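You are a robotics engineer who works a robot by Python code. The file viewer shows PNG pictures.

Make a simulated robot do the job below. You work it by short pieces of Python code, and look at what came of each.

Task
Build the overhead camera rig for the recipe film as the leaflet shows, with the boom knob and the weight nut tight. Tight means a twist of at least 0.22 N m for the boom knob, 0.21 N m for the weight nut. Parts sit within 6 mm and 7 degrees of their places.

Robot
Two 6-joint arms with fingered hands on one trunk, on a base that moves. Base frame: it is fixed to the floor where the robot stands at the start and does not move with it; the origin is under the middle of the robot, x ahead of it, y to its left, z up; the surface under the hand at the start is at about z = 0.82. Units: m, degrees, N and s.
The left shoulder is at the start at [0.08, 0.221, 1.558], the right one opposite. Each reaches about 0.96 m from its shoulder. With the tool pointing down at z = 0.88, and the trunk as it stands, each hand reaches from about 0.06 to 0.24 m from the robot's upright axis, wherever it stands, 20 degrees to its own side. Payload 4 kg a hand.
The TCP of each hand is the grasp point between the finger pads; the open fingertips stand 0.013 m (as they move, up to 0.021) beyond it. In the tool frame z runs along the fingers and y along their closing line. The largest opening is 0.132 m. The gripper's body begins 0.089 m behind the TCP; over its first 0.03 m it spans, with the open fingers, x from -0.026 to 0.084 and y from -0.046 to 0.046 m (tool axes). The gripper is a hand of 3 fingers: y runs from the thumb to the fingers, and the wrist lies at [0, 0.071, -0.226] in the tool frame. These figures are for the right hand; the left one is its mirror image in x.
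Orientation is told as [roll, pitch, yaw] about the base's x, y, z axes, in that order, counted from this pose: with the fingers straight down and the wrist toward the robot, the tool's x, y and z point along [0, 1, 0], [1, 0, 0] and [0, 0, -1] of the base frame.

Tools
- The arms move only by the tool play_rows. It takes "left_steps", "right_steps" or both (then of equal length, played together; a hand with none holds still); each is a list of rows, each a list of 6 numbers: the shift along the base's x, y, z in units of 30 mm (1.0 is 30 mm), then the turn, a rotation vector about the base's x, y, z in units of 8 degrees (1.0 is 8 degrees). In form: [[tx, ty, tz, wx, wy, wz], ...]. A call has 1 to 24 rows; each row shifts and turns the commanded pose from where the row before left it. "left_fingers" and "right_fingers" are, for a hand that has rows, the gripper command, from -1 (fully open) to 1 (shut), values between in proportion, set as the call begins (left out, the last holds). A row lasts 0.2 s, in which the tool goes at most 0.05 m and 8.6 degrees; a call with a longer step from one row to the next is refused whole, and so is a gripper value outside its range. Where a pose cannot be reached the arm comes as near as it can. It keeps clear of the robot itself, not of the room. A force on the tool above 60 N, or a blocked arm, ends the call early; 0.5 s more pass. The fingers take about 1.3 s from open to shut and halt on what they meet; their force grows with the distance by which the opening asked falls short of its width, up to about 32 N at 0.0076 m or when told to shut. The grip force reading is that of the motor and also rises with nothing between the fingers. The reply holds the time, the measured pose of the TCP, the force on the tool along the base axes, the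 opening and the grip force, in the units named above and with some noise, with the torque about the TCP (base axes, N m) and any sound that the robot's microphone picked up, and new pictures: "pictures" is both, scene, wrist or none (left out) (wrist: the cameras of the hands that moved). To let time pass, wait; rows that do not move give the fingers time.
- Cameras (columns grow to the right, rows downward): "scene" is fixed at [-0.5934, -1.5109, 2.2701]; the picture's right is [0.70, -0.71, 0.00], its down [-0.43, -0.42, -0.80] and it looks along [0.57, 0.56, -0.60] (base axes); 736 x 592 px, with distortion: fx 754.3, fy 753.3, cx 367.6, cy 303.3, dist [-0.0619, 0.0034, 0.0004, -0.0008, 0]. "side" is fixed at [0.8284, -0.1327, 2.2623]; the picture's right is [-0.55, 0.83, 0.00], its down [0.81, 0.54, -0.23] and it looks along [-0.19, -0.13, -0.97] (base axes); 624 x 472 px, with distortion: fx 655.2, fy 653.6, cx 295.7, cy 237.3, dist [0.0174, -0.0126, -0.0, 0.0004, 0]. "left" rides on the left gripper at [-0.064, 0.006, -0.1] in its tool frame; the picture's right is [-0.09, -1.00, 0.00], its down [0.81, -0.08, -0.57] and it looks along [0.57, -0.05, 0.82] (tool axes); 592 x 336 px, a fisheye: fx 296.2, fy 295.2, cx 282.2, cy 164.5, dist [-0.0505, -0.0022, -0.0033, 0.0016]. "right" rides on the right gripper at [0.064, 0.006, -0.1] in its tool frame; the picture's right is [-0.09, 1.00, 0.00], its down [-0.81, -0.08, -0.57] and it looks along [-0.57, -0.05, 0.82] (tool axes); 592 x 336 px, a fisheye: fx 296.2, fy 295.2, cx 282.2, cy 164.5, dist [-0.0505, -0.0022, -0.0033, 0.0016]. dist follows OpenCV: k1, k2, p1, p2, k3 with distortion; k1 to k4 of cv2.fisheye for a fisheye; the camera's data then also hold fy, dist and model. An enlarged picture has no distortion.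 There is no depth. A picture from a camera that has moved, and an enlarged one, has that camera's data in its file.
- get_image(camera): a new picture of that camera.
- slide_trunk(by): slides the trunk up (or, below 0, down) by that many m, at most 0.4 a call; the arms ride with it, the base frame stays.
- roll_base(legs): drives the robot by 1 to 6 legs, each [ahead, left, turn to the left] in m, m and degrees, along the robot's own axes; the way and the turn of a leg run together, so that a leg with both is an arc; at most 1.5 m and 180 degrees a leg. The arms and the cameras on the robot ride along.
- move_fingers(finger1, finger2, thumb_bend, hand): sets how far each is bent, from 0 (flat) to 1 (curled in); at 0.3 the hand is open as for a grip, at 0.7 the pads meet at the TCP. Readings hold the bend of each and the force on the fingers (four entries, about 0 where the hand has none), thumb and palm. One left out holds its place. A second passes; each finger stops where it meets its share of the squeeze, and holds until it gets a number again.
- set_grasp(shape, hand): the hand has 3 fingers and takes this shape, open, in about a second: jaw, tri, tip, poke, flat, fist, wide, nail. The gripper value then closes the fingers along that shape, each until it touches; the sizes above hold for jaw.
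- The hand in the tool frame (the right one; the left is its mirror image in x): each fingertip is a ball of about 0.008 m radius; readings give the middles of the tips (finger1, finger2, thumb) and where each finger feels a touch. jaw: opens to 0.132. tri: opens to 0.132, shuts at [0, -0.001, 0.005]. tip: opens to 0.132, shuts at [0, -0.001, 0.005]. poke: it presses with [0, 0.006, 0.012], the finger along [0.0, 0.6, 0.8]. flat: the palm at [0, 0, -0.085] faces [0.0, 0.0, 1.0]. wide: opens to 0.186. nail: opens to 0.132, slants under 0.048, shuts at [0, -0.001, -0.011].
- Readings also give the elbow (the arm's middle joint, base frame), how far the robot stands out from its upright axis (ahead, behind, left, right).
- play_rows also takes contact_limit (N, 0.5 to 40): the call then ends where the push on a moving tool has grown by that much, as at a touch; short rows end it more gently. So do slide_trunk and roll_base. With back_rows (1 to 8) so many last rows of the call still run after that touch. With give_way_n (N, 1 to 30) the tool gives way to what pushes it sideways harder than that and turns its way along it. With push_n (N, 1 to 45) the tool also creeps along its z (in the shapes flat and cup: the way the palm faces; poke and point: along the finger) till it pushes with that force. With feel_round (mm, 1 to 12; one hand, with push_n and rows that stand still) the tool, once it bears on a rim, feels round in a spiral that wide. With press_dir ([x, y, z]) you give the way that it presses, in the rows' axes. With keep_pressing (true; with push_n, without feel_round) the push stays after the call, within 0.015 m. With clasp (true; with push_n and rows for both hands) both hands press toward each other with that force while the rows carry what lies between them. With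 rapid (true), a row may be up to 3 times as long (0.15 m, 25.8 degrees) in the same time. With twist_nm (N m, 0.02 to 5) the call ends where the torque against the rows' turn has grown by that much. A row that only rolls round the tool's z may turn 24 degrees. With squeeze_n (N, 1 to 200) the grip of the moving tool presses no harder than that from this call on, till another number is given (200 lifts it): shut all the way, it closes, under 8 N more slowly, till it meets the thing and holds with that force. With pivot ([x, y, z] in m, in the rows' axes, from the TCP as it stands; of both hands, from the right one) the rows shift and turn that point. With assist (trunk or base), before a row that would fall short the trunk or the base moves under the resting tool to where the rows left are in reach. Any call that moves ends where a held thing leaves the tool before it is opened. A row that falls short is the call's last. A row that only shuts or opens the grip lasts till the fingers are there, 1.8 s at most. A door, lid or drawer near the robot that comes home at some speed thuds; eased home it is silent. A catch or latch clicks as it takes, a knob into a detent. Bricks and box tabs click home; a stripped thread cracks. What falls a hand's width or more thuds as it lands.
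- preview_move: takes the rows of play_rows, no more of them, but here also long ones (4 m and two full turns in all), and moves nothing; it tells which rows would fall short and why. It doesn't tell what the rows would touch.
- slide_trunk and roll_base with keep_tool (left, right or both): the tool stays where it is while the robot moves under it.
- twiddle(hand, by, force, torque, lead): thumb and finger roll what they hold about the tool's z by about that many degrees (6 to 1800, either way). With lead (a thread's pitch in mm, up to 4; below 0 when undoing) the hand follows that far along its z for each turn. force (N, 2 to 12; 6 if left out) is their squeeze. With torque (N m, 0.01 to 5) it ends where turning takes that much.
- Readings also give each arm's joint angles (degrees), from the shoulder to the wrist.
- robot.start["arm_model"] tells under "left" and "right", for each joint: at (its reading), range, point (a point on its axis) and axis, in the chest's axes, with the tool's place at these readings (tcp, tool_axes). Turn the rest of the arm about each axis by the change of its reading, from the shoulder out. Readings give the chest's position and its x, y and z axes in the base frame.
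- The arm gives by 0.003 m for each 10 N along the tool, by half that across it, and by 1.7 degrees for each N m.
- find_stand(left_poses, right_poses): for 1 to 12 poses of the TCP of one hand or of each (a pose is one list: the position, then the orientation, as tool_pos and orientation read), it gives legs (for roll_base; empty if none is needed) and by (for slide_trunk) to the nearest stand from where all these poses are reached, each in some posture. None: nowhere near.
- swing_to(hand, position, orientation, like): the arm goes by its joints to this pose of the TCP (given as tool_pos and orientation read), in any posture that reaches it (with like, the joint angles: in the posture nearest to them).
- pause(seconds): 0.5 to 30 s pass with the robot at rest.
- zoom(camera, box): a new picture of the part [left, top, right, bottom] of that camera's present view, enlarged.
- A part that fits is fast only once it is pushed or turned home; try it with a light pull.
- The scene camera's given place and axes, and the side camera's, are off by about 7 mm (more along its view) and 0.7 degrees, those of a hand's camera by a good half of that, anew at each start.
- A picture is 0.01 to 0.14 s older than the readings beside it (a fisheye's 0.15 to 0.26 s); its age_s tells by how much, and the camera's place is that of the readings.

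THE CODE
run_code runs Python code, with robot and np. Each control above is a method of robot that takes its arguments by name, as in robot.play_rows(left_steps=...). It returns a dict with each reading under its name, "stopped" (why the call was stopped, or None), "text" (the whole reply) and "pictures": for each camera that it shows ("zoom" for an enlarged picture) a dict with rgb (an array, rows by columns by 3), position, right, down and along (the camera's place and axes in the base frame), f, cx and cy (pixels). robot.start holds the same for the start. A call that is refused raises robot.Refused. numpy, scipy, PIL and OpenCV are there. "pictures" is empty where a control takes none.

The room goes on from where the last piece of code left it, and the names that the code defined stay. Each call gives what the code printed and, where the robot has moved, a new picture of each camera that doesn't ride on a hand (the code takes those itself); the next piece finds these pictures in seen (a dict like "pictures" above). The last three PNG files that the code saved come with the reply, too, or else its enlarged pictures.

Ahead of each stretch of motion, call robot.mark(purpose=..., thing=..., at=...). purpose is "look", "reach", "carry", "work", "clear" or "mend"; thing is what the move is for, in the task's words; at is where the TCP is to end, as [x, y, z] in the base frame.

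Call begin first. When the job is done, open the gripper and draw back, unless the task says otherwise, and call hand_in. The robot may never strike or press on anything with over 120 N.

Request:
begin()

```text
The code runs in /workdir/runs/start0.
t: 0.0
left_tool_pos: [0.5637, -0.068, 0.9853]
left_orientation: [0.1, 0.2, 0.0]
left_force: [0.3, 0.5, -0.1]
left_ft_torque: [-0.04, 0.0, 0.01]
left_grip_width: 0.132
left_grip_force: 0.0
left_shape: jaw
left_bend: [0.3, 0.3, 0.3]
left_finger forces: [0.1, 0.0, 0.1, 0.1, 0.0, 0.1]
left_fingertips: [[-0.012, 0.0745, 0.0049], [0.0128, 0.0743, 0.0052], [0.0001, -0.0751, 0.0037]]
left_joint angles: [-27.6, 45.8, 0.0, 31.9, 18.8, -113.0, 29.5]
left_elbow: [0.3392, 0.0859, 1.324]
right_tool_pos: [0.601, -0.222, 0.9427]
right_orientation: [-0.1, 0.1, 0.1]
right_force: [0.2, -0.1, -0.2]
right_ft_torque: [-0.05, -0.01, 0.0]
right_grip_width: 0.1319
right_grip_force: 0.1
right_shape: jaw
right_bend: [0.3, 0.3, 0.3]
right_finger forces: [0.0, 0.0, 0.1, 0.0, 0.1, 0.0]
right_fingertips: [[0.0121, 0.074, 0.0058], [-0.0111, 0.0738, 0.0048], [0.0004, -0.0758, 0.0041]]
right_joint angles: [0.0, 38.8, 0.0, 37.3, 0.0, -115.9, 0.0]
right_elbow: [0.3451, -0.2225, 1.2899]
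trunk travel left (down, up): [-0.811, 0.029]
robot x, y, heading: [-0.0026, 0.0026, 0.3]
stands out: [0.726, 0.29, 0.316, 0.294]
chest position: [0.0046, -0.0015, 1.5577]
chest axes: [[1.0, 0.0, -0.0035], [0.0, 1.0, 0.0008], [0.0035, -0.0008, 1.0]]
at 0 s; pictures: scene, side
```

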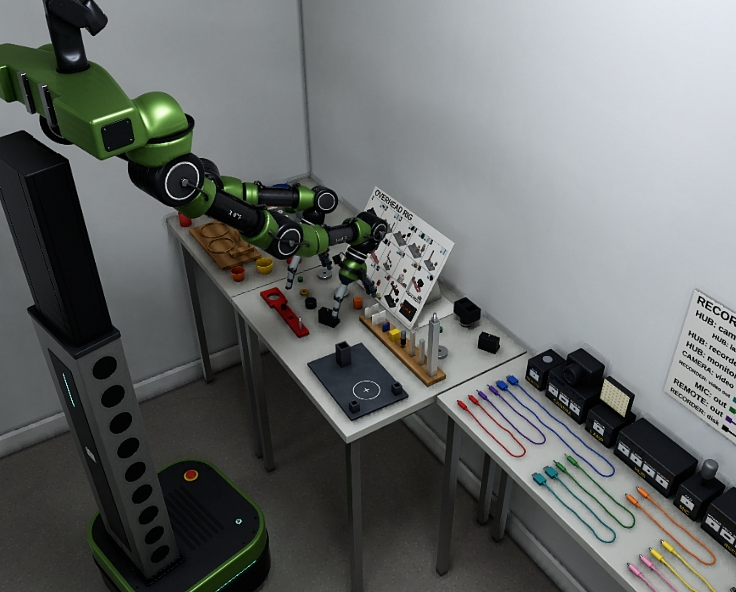

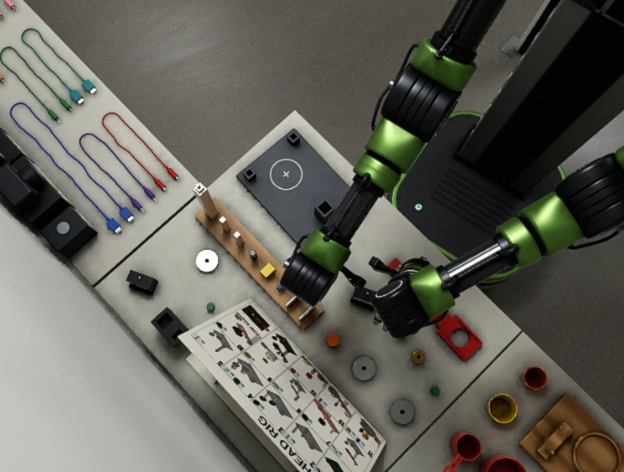

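```python
from PIL import Image
import os
def save(p,name,scale=1):
    im=Image.fromarray(p['rgb'])
    if scale!=1: im=im.resize((int(im.width*scale),int(im.height*scale)),Image.LANCZOS)
    im.save(name)
z=robot.zoom(camera='scene',box=[350,180,470,330]); save(z['pictures']['zoom'],'z1.png'); print(z['text']); print(z['pictures']['zoom']['rgb'].shape)
z=robot.zoom(camera='side',box=[170,290,400,472]); save(z['pictures']['zoom'],'z2.png')
z=robot.zoom(camera='scene',box=[240,240,520,440]); save(z['pictures']['zoom'],'z3.png')
print(robot.start.keys())
print(robot.start['arm_model'])
```

```text
3.91 times; it has an f, cx and cy of its own
(589, 736, 3)
dict_keys(['stopped', 'text', 't', 'left_tool_pos', 'left_orientation', 'left_force', 'left_ft_torque', 'left_grip_width', 'left_grip_force', 'left_shape', 'left_bend', 'left_finger forces', 'left_fingertips', 'left_joint angles', 'left_elbow', 'right_tool_pos', 'right_orientation', 'right_force', 'right_ft_torque', 'right_grip_width', 'right_grip_force', 'right_shape', 'right_bend', 'right_finger forces', 'right_fingertips', 'right_joint angles', 'right_elbow', 'trunk travel left (down, up)', 'robot x, y, heading', 'stands out', 'chest position', 'chest axes', 'pictures', 'arm_model'])
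{'left': {'at': [-27.64, 45.75, 0.0, 31.94, 18.82, -113.04, 29.48], 'range': [[-107.0, 107.0], [-66.0, 124.0], [0.0, 0.0], [2.0, 147.0], [-164.0, 164.0], [-115.0, 115.0], [-172.0, 172.0]], 'point': [[0.0741, 0.2222, 0.1038], [0.0745, 0.2221, 0.0002], [0.1462, 0.1847, -0.078], [0.3367, 0.085, -0.2332], [0.4245, 0.0391, -0.2933], [0.626, -0.0664, -0.342], [0.5813, -0.0664, -0.3959]], 'axis': [[-0.0035, 0.0008, 1.0], [-0.464, -0.8858, -0.0009], [0.0, 0.0, 0.0], [-0.464, -0.8858, -0.0009], [-0.8662, 0.4535, 0.2097], [-0.3794, -0.8701, 0.3145], [0.6382, 0.0001, 0.7699]], 'slides': [False, False, False, False, False, False, False], 'tcp': [0.5566, -0.0665, -0.5681], 'tool_axes': [[0.0006, 1.0, -0.0005], [1.0, -0.0006, 0.006], [0.006, -0.0005, -1.0]]}, 'right': {'at': [0.0, 38.79, 0.0, 37.26, -0.02, -115.92, 0.0], 'range': [[-107.0, 107.0], [-66.0, 124.0], [0.0, 0.0], [2.0, 147.0], [-164.0, 164.0], [-115.0, 115.0], [-172.0, 172.0]], 'point': [[0.0741, -0.2194, 0.1042], [0.0745, -0.2195, 0.0006], [0.1453, -0.2196, -0.0868], [0.34, -0.2197, -0.267], [0.4372, -0.2198, -0.3299], [0.6631, -0.2198, -0.3851], [0.6185, -0.2199, -0.439]], 'axis': [[0.0035, -0.0008, -1.0], [0.0001, -1.0, 0.0008], [0.0, 0.0, 0.0], [0.0001, -1.0, 0.0008], [0.9713, -0.0001, -0.2377], [0.0002, -1.0, 0.0012], [-0.6384, -0.001, -0.7697]], 'slides': [False, False, False, False, False, False, False], 'tcp': [0.5937, -0.2201, -0.6112], 'tool_axes': [[-0.0002, 1.0, -0.0011], [1.0, 0.0002, 0.0057], [0.0057, -0.0011, -1.0]]}}
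at 0 s; pictures: z1.png, z2.png, z3.png
```

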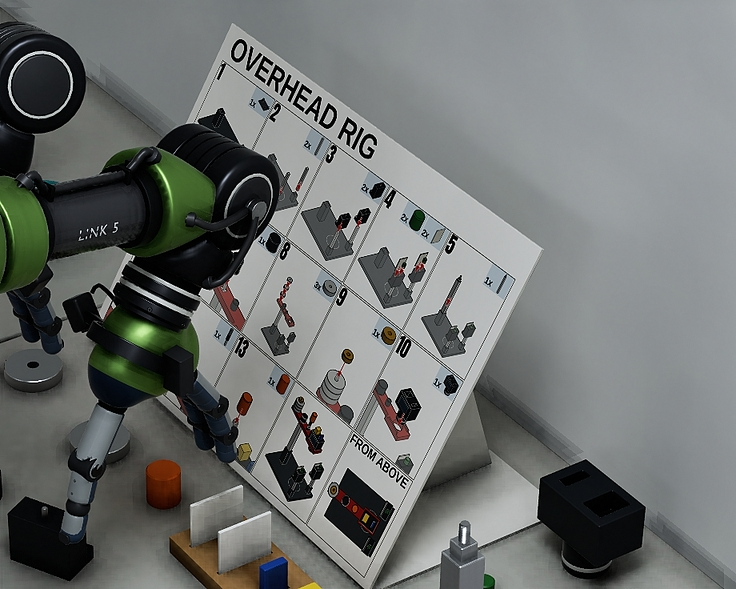

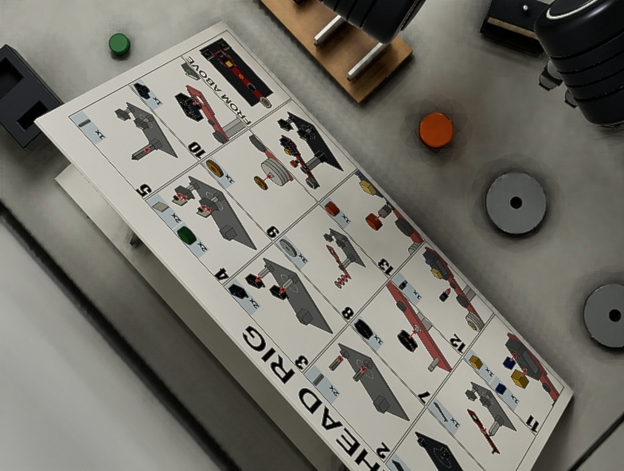

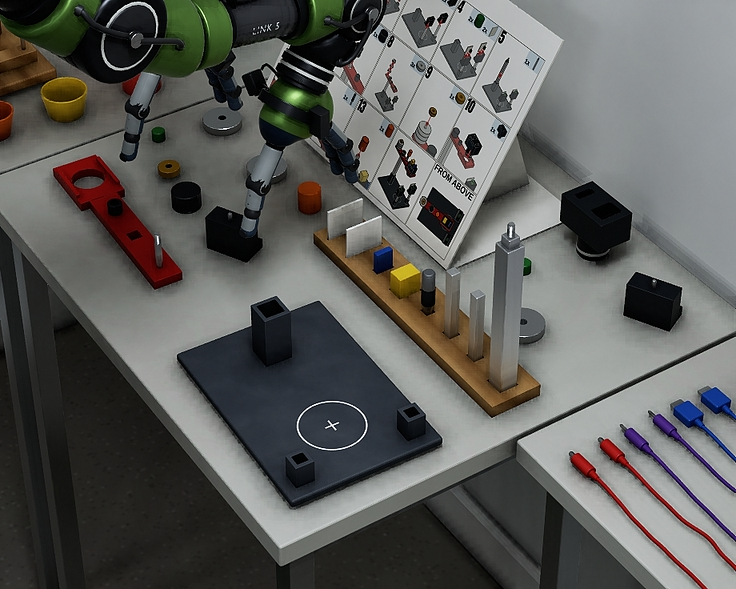

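```python
import cv2
def Z(cam,box,name=None):
    z=robot.zoom(camera=cam,box=box); p=z['pictures']['zoom']
    if name: save(p,name)
    return p
l=robot.get_image(camera='left')['pictures']['left']; r=robot.get_image(camera='right')['pictures']['right']
save(l,'l.png',2); save(r,'r.png',2)
print({k:v for k,v in l.items() if k!='rgb'})
print({k:v for k,v in seen['scene'].items() if k!='rgb'} if 'seen' in globals() and seen else None)
print({k:v for k,v in robot.start['pictures']['side'].items() if k!='rgb'})
p=Z('side',[175,290,279,369],'z1.png')
print({k:v for k,v in p.items() if k!='rgb'})
```

```text
{'position': array([ 0.5692, -0.1316,  1.0852]), 'right': array([-9.957e-01, -9.250e-02,  9.000e-04]), 'down': array([-0.0751,  0.8143,  0.5754]), 'along': array([-0.054 ,  0.5729, -0.8179]), 'f': 296.2, 'cx': 282.2, 'cy': 164.5, 'fy': 295.2, 'dist': array([-0.0505, -0.0022, -0.0033,  0.0016]), 'model': 'fisheye', 'age_s': 0.187}
{'position': array([-0.5934, -1.5109,  2.2701]), 'right': array([ 0.7031, -0.7111,  0.    ]), 'down': array([-0.4277, -0.423 , -0.7988]), 'along': array([ 0.568 ,  0.5617, -0.6015]), 'f': 754.3, 'cx': 367.6, 'cy': 303.3, 'fy': 753.3, 'dist': array([-0.0619,  0.0034,  0.0004, -0.0008,  0.    ]), 'model': 'radial', 'age_s': 0.054}
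{'position': array([ 0.8284, -0.1327,  2.2623]), 'right': array([-0.554 ,  0.8325,  0.    ]), 'down': array([ 0.811 ,  0.5397, -0.2259]), 'along': array([-0.188 , -0.1251, -0.9742]), 'f': 655.2, 'cx': 295.7, 'cy': 237.3, 'fy': 653.6, 'dist': array([ 0.0174, -0.0126, -0.    ,  0.0004,  0.    ]), 'model': 'radial', 'age_s': 0.053}
{'position': array([ 0.8284, -0.1327,  2.2623]), 'right': array([-0.554 ,  0.8325,  0.    ]), 'down': array([ 0.811 ,  0.5397, -0.2259]), 'along': array([-0.188 , -0.1251, -0.9742]), 'f': 3899.0, 'cx': 720.5, 'cy': -314.3, 'age_s': 0.053}
at 0 s; pictures: l.png, r.png, z1.png
```

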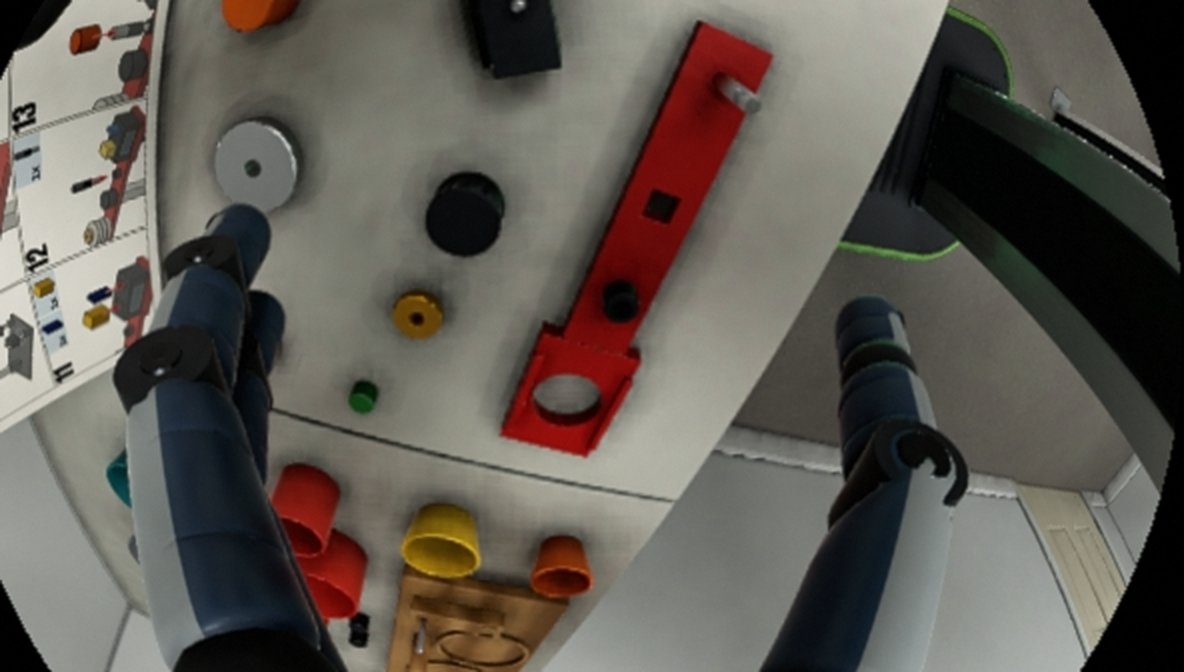

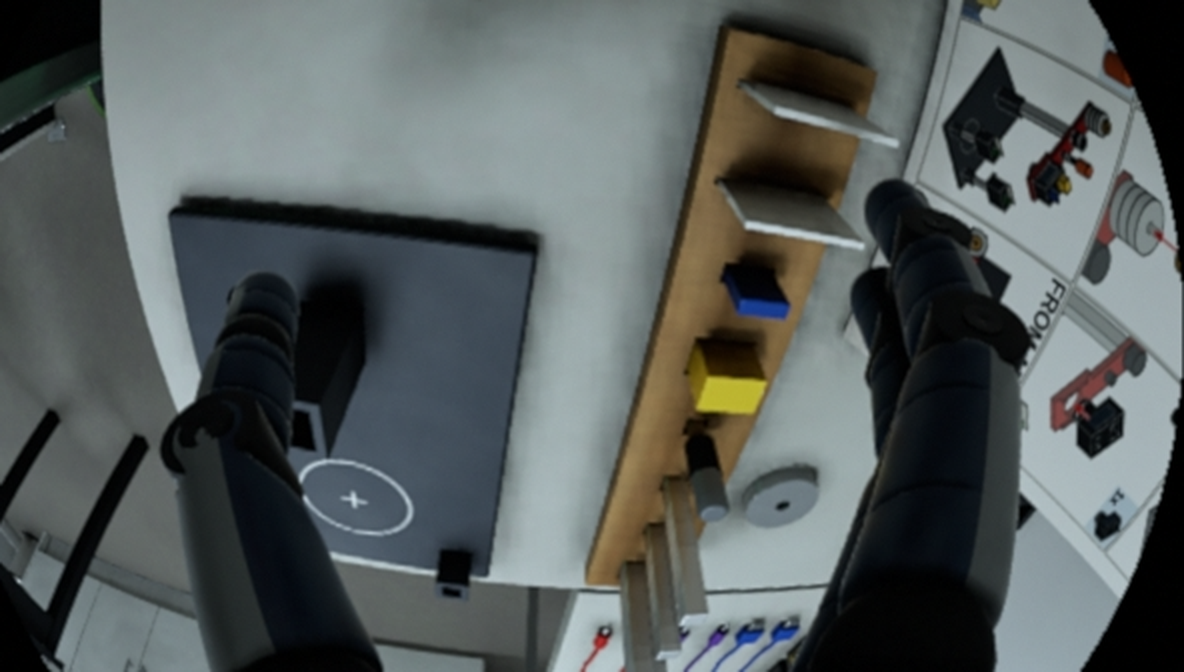

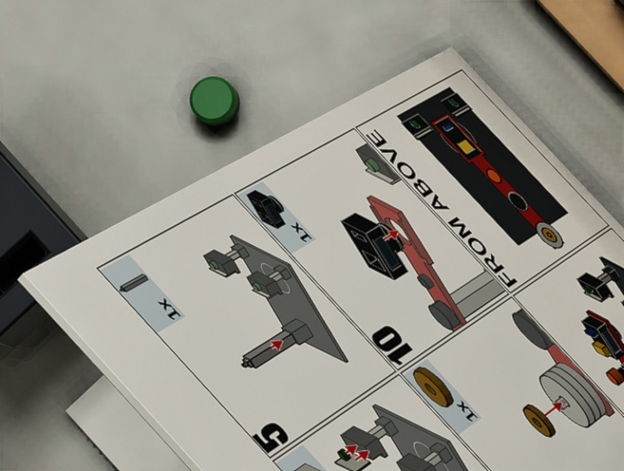

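```python
def ray(p,u,v):
    """unit ray in base frame for pixel u,v of picture dict p"""
    f=p['f']; fy=p.get('fy',f)
    x=(u-p['cx'])/f; y=(v-p['cy'])/fy
    m=p.get('model')
    if m=='fisheye':
        td=np.hypot(x,y); k=p['dist']; t=td
        for _ in range(20):
            t=t-(t*(1+k[0]*t**2+k[1]*t**4+k[2]*t**6+k[3]*t**8)-td)/(1+3*k[0]*t**2+5*k[1]*t**4+7*k[2]*t**6+9*k[3]*t**8)
        s=np.sin(t)/max(td,1e-9); d=np.array([x*s,y*s,np.cos(t)])
    elif m=='radial':
        K=np.array([[f,0,p['cx']],[0,fy,p['cy']],[0,0,1.]])
        q=cv2.undistortPoints(np.array([[[u,v]]],float),K,np.array(p['dist'],float))[0,0]; d=np.array([q[0],q[1],1])
    else: d=np.array([x,y,1.])
    R=np.array([p['right'],p['down'],p['along']]).T
    d=R@d; return d/np.linalg.norm(d)
def proj(p,X):
    X=np.asarray(X,float); R=np.array([p['right'],p['down'],p['along']])
    c=(X-np.asarray(p['position']))@R.T
    f=p['f']; fy=p.get('fy',f); m=p.get('model')
    if m=='fisheye':
        r=np.hypot(c[...,0],c[...,1]); t=np.arctan2(r,c[...,2]); k=p['dist']
        td=t*(1+k[0]*t**2+k[1]*t**4+k[2]*t**6+k[3]*t**8); s=td/np.maximum(r,1e-9)
        x=c[...,0]*s;y=c[...,1]*s
    else:
        x=c[...,0]/c[...,2]; y=c[...,1]/c[...,2]
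        if m=='radial':
            k=p['dist']; r2=x*x+y*y; g=1+k[0]*r2+k[1]*r2**2+k[4]*r2**3
            x,y=x*g+2*k[2]*x*y+k[3]*(r2+2*x*x), y*g+k[2]*(r2+2*y*y)+2*k[3]*x*y
    return np.stack([x*f+p['cx'],y*fy+p['cy']],-1)
def onz(p,u,v,z):
    d=ray(p,u,v); o=np.asarray(p['position']); return o+d*(z-o[2])/d[2]
def tri(*obs):
    A=np.zeros((3,3)); b=np.zeros(3); L=[]
    for p,u,v in obs:
        d=ray(p,u,v); o=np.asarray(p['position']); M=np.eye(3)-np.outer(d,d); A+=M; b+=M@o; L.append((M,o))
    X=np.linalg.solve(A,b); return X,[round(float(np.linalg.norm(M@(X-o)))*1000,1) for M,o in L]
def mosaic(cam,box,k=6):
    W,H={'scene':(736,592),'side':(624,472)}[cam]
    w,h=W/k,H/k
    base=robot.start['pictures'][cam]
    tiles=[]
    nx=int(np.ceil((box[2]-box[0])/(w*0.85))); ny=int(np.ceil((box[3]-box[1])/(h*0.85)))
    for j in range(ny):
        for i in range(nx):
            x0=min(box[0]+i*w*0.85,W-w); y0=min(box[1]+j*h*0.85,H-h)
            tiles.append(robot.zoom(camera=cam,box=[int(x0),int(y0),int(x0+w),int(y0+h)])['pictures']['zoom'])
    return tiles
def render(tiles,P):
    """P: HxWx3 world points; sample from tiles"""
    out=np.zeros(P.shape[:2]+(3,),np.float32); ws=np.zeros(P.shape[:2],np.float32)
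    for t in tiles:
        uv=proj(t,P).astype(np.float32); h,w=t['rgb'].shape[:2]
        wt=np.clip(np.minimum(np.minimum(uv[...,0],w-1-uv[...,0]),np.minimum(uv[...,1],h-1-uv[...,1])),0,40)
        if wt.max()<=0: continue
        im=cv2.remap(t['rgb'],uv[...,0],uv[...,1],cv2.INTER_CUBIC).astype(np.float32)
        out+=im*wt[...,None]; ws+=wt
    return np.clip(out/np.maximum(ws,1e-6)[...,None],0,255).astype(np.uint8)
S0=robot.start['pictures']['scene']; D0=robot.start['pictures']['side']
Tside=mosaic('side',[100,100,500,472]); Tscene=mosaic('scene',[240,170,530,450])
print(len(Tside),len(Tscene))
# leaflet corners
for a,b in [((454,241),(178,336)),((411,329),(250,298))]:
    print(tri((S0,*a),(D0,*b)))
print(onz(D0,387,441,0.82), onz(S0,376,186,1.06))
```

```text
30 12
(array([ 0.88246494, -0.37213749,  1.09989296]), [22.3, 22.3])
(array([ 0.73946767, -0.34152165,  0.83971191]), [25.1, 25.1])
[0.81077834 0.0861907  0.82      ] [1.03707338 0.06162959 1.06      ]
at 0 s; pictures: 047_zoom.png, 048_zoom.png, 049_zoom.png
```

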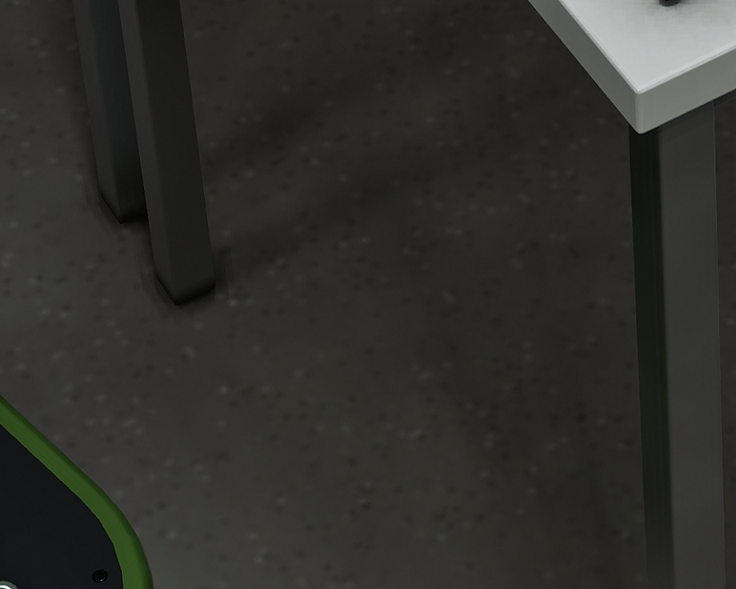

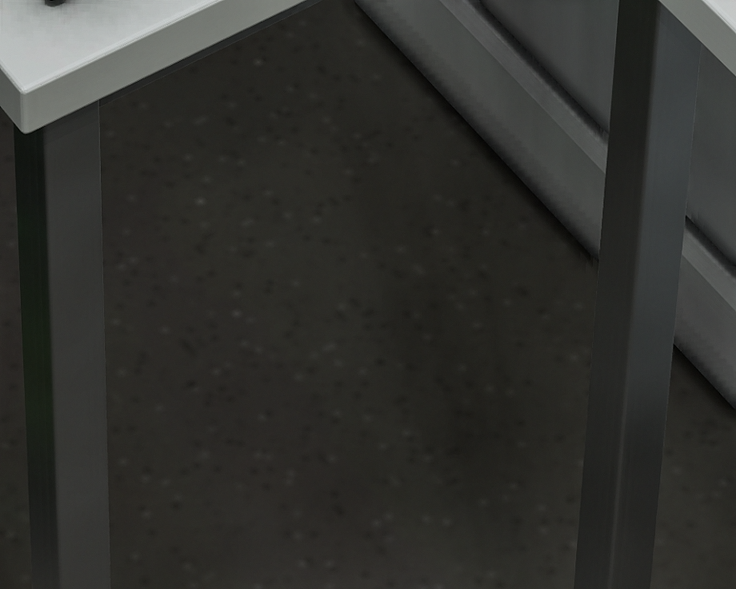

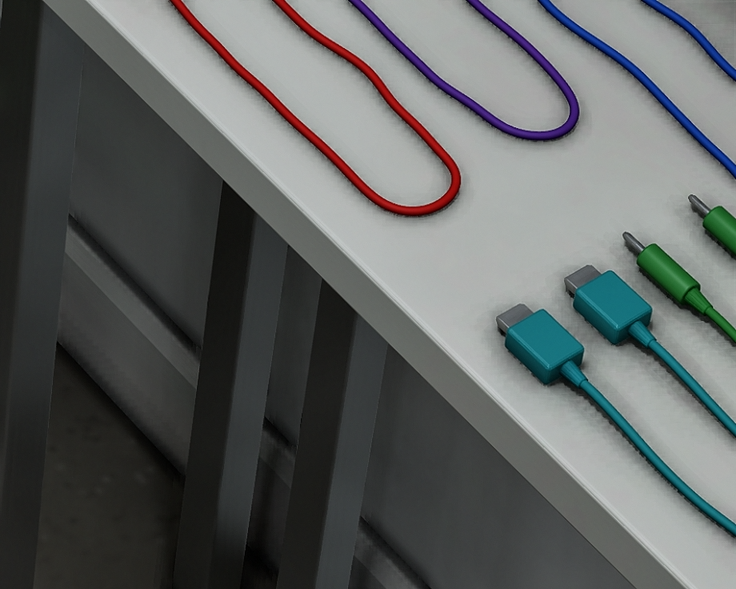

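```python
def leaf_frame(p,BR,BL,TR,z=0.822):
    br=onz(p,*BR,z); bl=onz(p,*BL,z); e=(br-bl); w=np.linalg.norm(e); e/=w
    d=ray(p,*TR); o=np.asarray(p['position']); t=((br-o)@e)/(d@e); tr=o+t*d
    return bl,br,tr
bl,br,tr=leaf_frame(D0,(250,298),(387,441),(178,336)); print(bl,br,tr,np.linalg.norm(br-bl),np.linalg.norm(tr-br))
def rect(tiles,bl,br,tr,W=2000,H=1600):
    a,b=np.meshgrid(np.linspace(-0.03,1.03,W),np.linspace(1.03,-0.03,H))
    P=bl+a[...,None]*(br-bl)+b[...,None]*(tr-br)
    return render(tiles,P)
LS=rect(Tside,bl,br,tr); Image.fromarray(LS).save('leaf_side.png')
```

```text
[0.81080278 0.08588717 0.822     ] [ 0.72121715 -0.32525746  0.822     ] [ 0.86772399 -0.35718031  1.09025412] 0.4207915090629391 0.307316770048041
at 0 s; pictures: leaf_side.png
```

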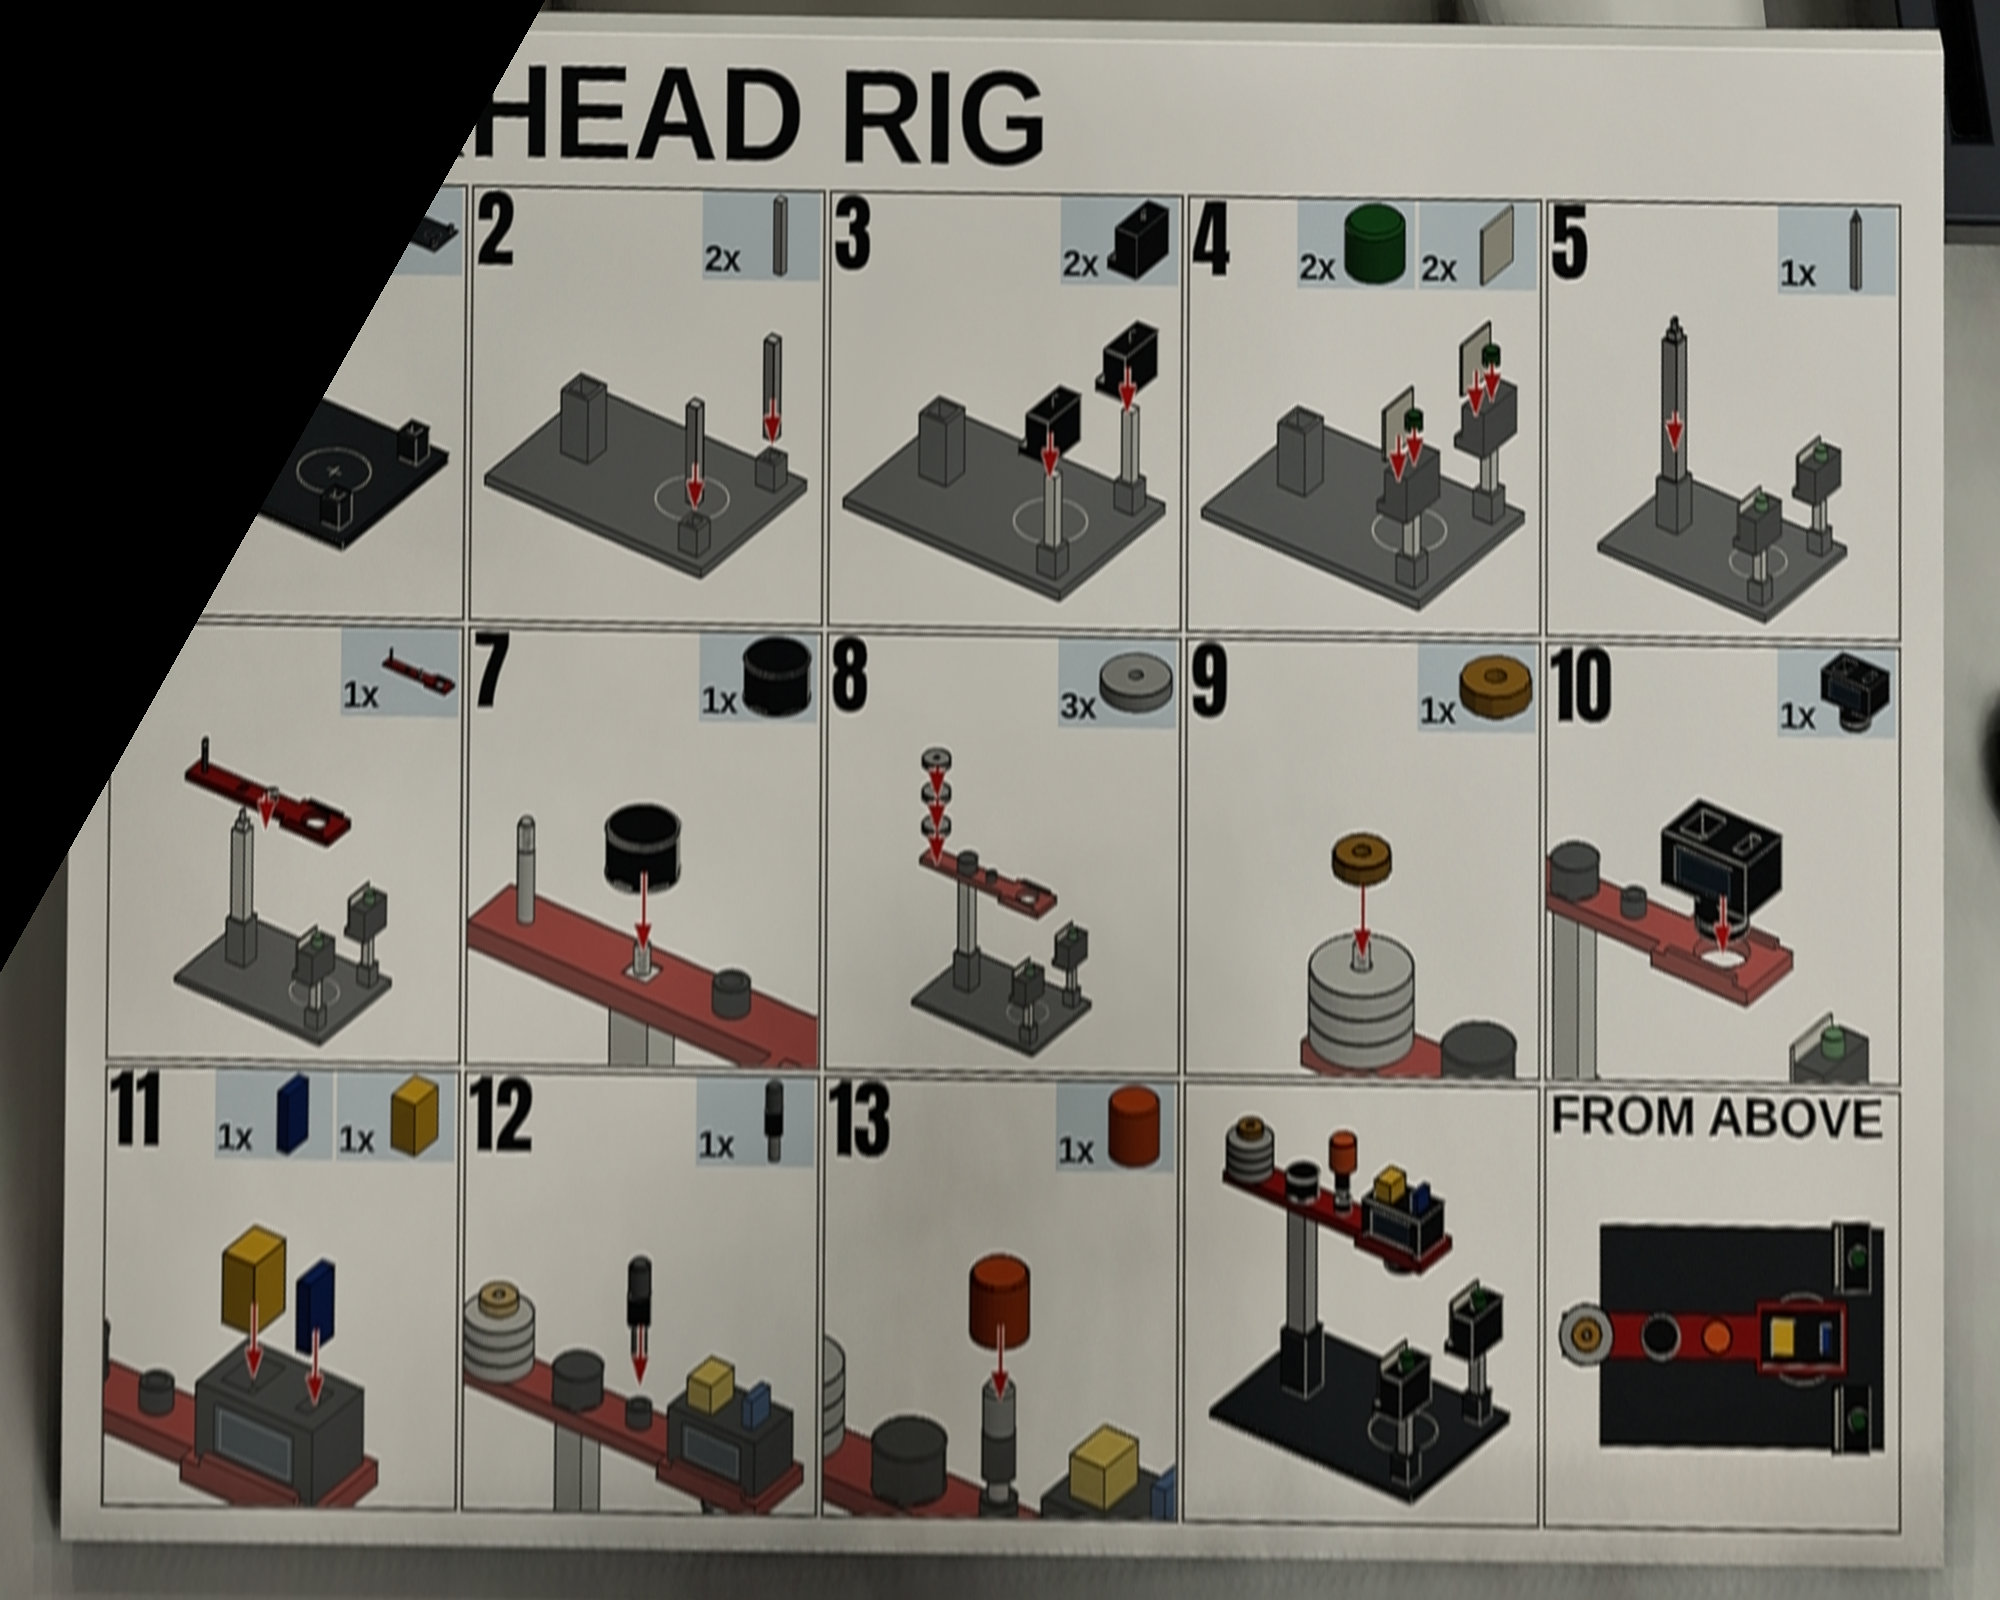

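```python
def topview(tiles,x0,x1,y0,y1,z,res=0.0005):
    # image: up = +x, left = +y
    xs=np.arange(x1,x0,-res); ys=np.arange(y1,y0,-res)
    Y,X=np.meshgrid(ys,xs); P=np.stack([X,Y,np.full_like(X,z)],-1)
    return render(tiles,P)
def grid(im,x1,y1,res,step=0.05):
    im=im.copy(); H,W=im.shape[:2]
    for x in np.arange(np.floor(x1/step)*step,x1-H*res,-step):
        r=int(round((x1-x)/res)); cv2.line(im,(0,r),(12,r),(255,255,0),1); cv2.putText(im,'%.2f'%x,(14,r+4),0,0.45,(255,255,0),1)
    for y in np.arange(np.floor(y1/step)*step,y1-W*res,-step):
        c=int(round((y1-y)/res)); cv2.line(im,(c,0),(c,12),(255,255,0),1); cv2.putText(im,'%.2f'%y,(c-18,26),0,0.45,(255,255,0),1)
    return im
im=topview(Tside,0.3,1.05,-0.7,0.25,0.82); Image.fromarray(grid(im,1.05,0.25,0.0005)).save('top.png')
def ideal(tiles,box,cam,k=6):
    b=robot.start['pictures'][cam]
    u,v=np.meshgrid(np.arange(box[0],box[2],1/k),np.arange(box[1],box[3],1/k))
    R=np.array([b['right'],b['down'],b['along']])
    d=np.stack([(u-b['cx'])/b['f'],(v-b['cy'])/b['f'],np.ones_like(u)],-1)@np.linalg.inv(R).T
    p=dict(position=b['position'],right=b['right'],down=b['down'],along=b['along'],f=b['f']*k,cx=(b['cx']-box[0])*k,cy=(b['cy']-box[1])*k)
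    p['rgb']=render(tiles,np.asarray(b['position'])+d); return p
SC=ideal(Tscene,[240,230,530,450],'scene'); save(SC,'sc.png')
SD=ideal(Tside,[110,110,490,440],'side',5); save(SD,'sd.png')
```

```text
at 0 s; pictures: top.png, sc.png, sd.png
```

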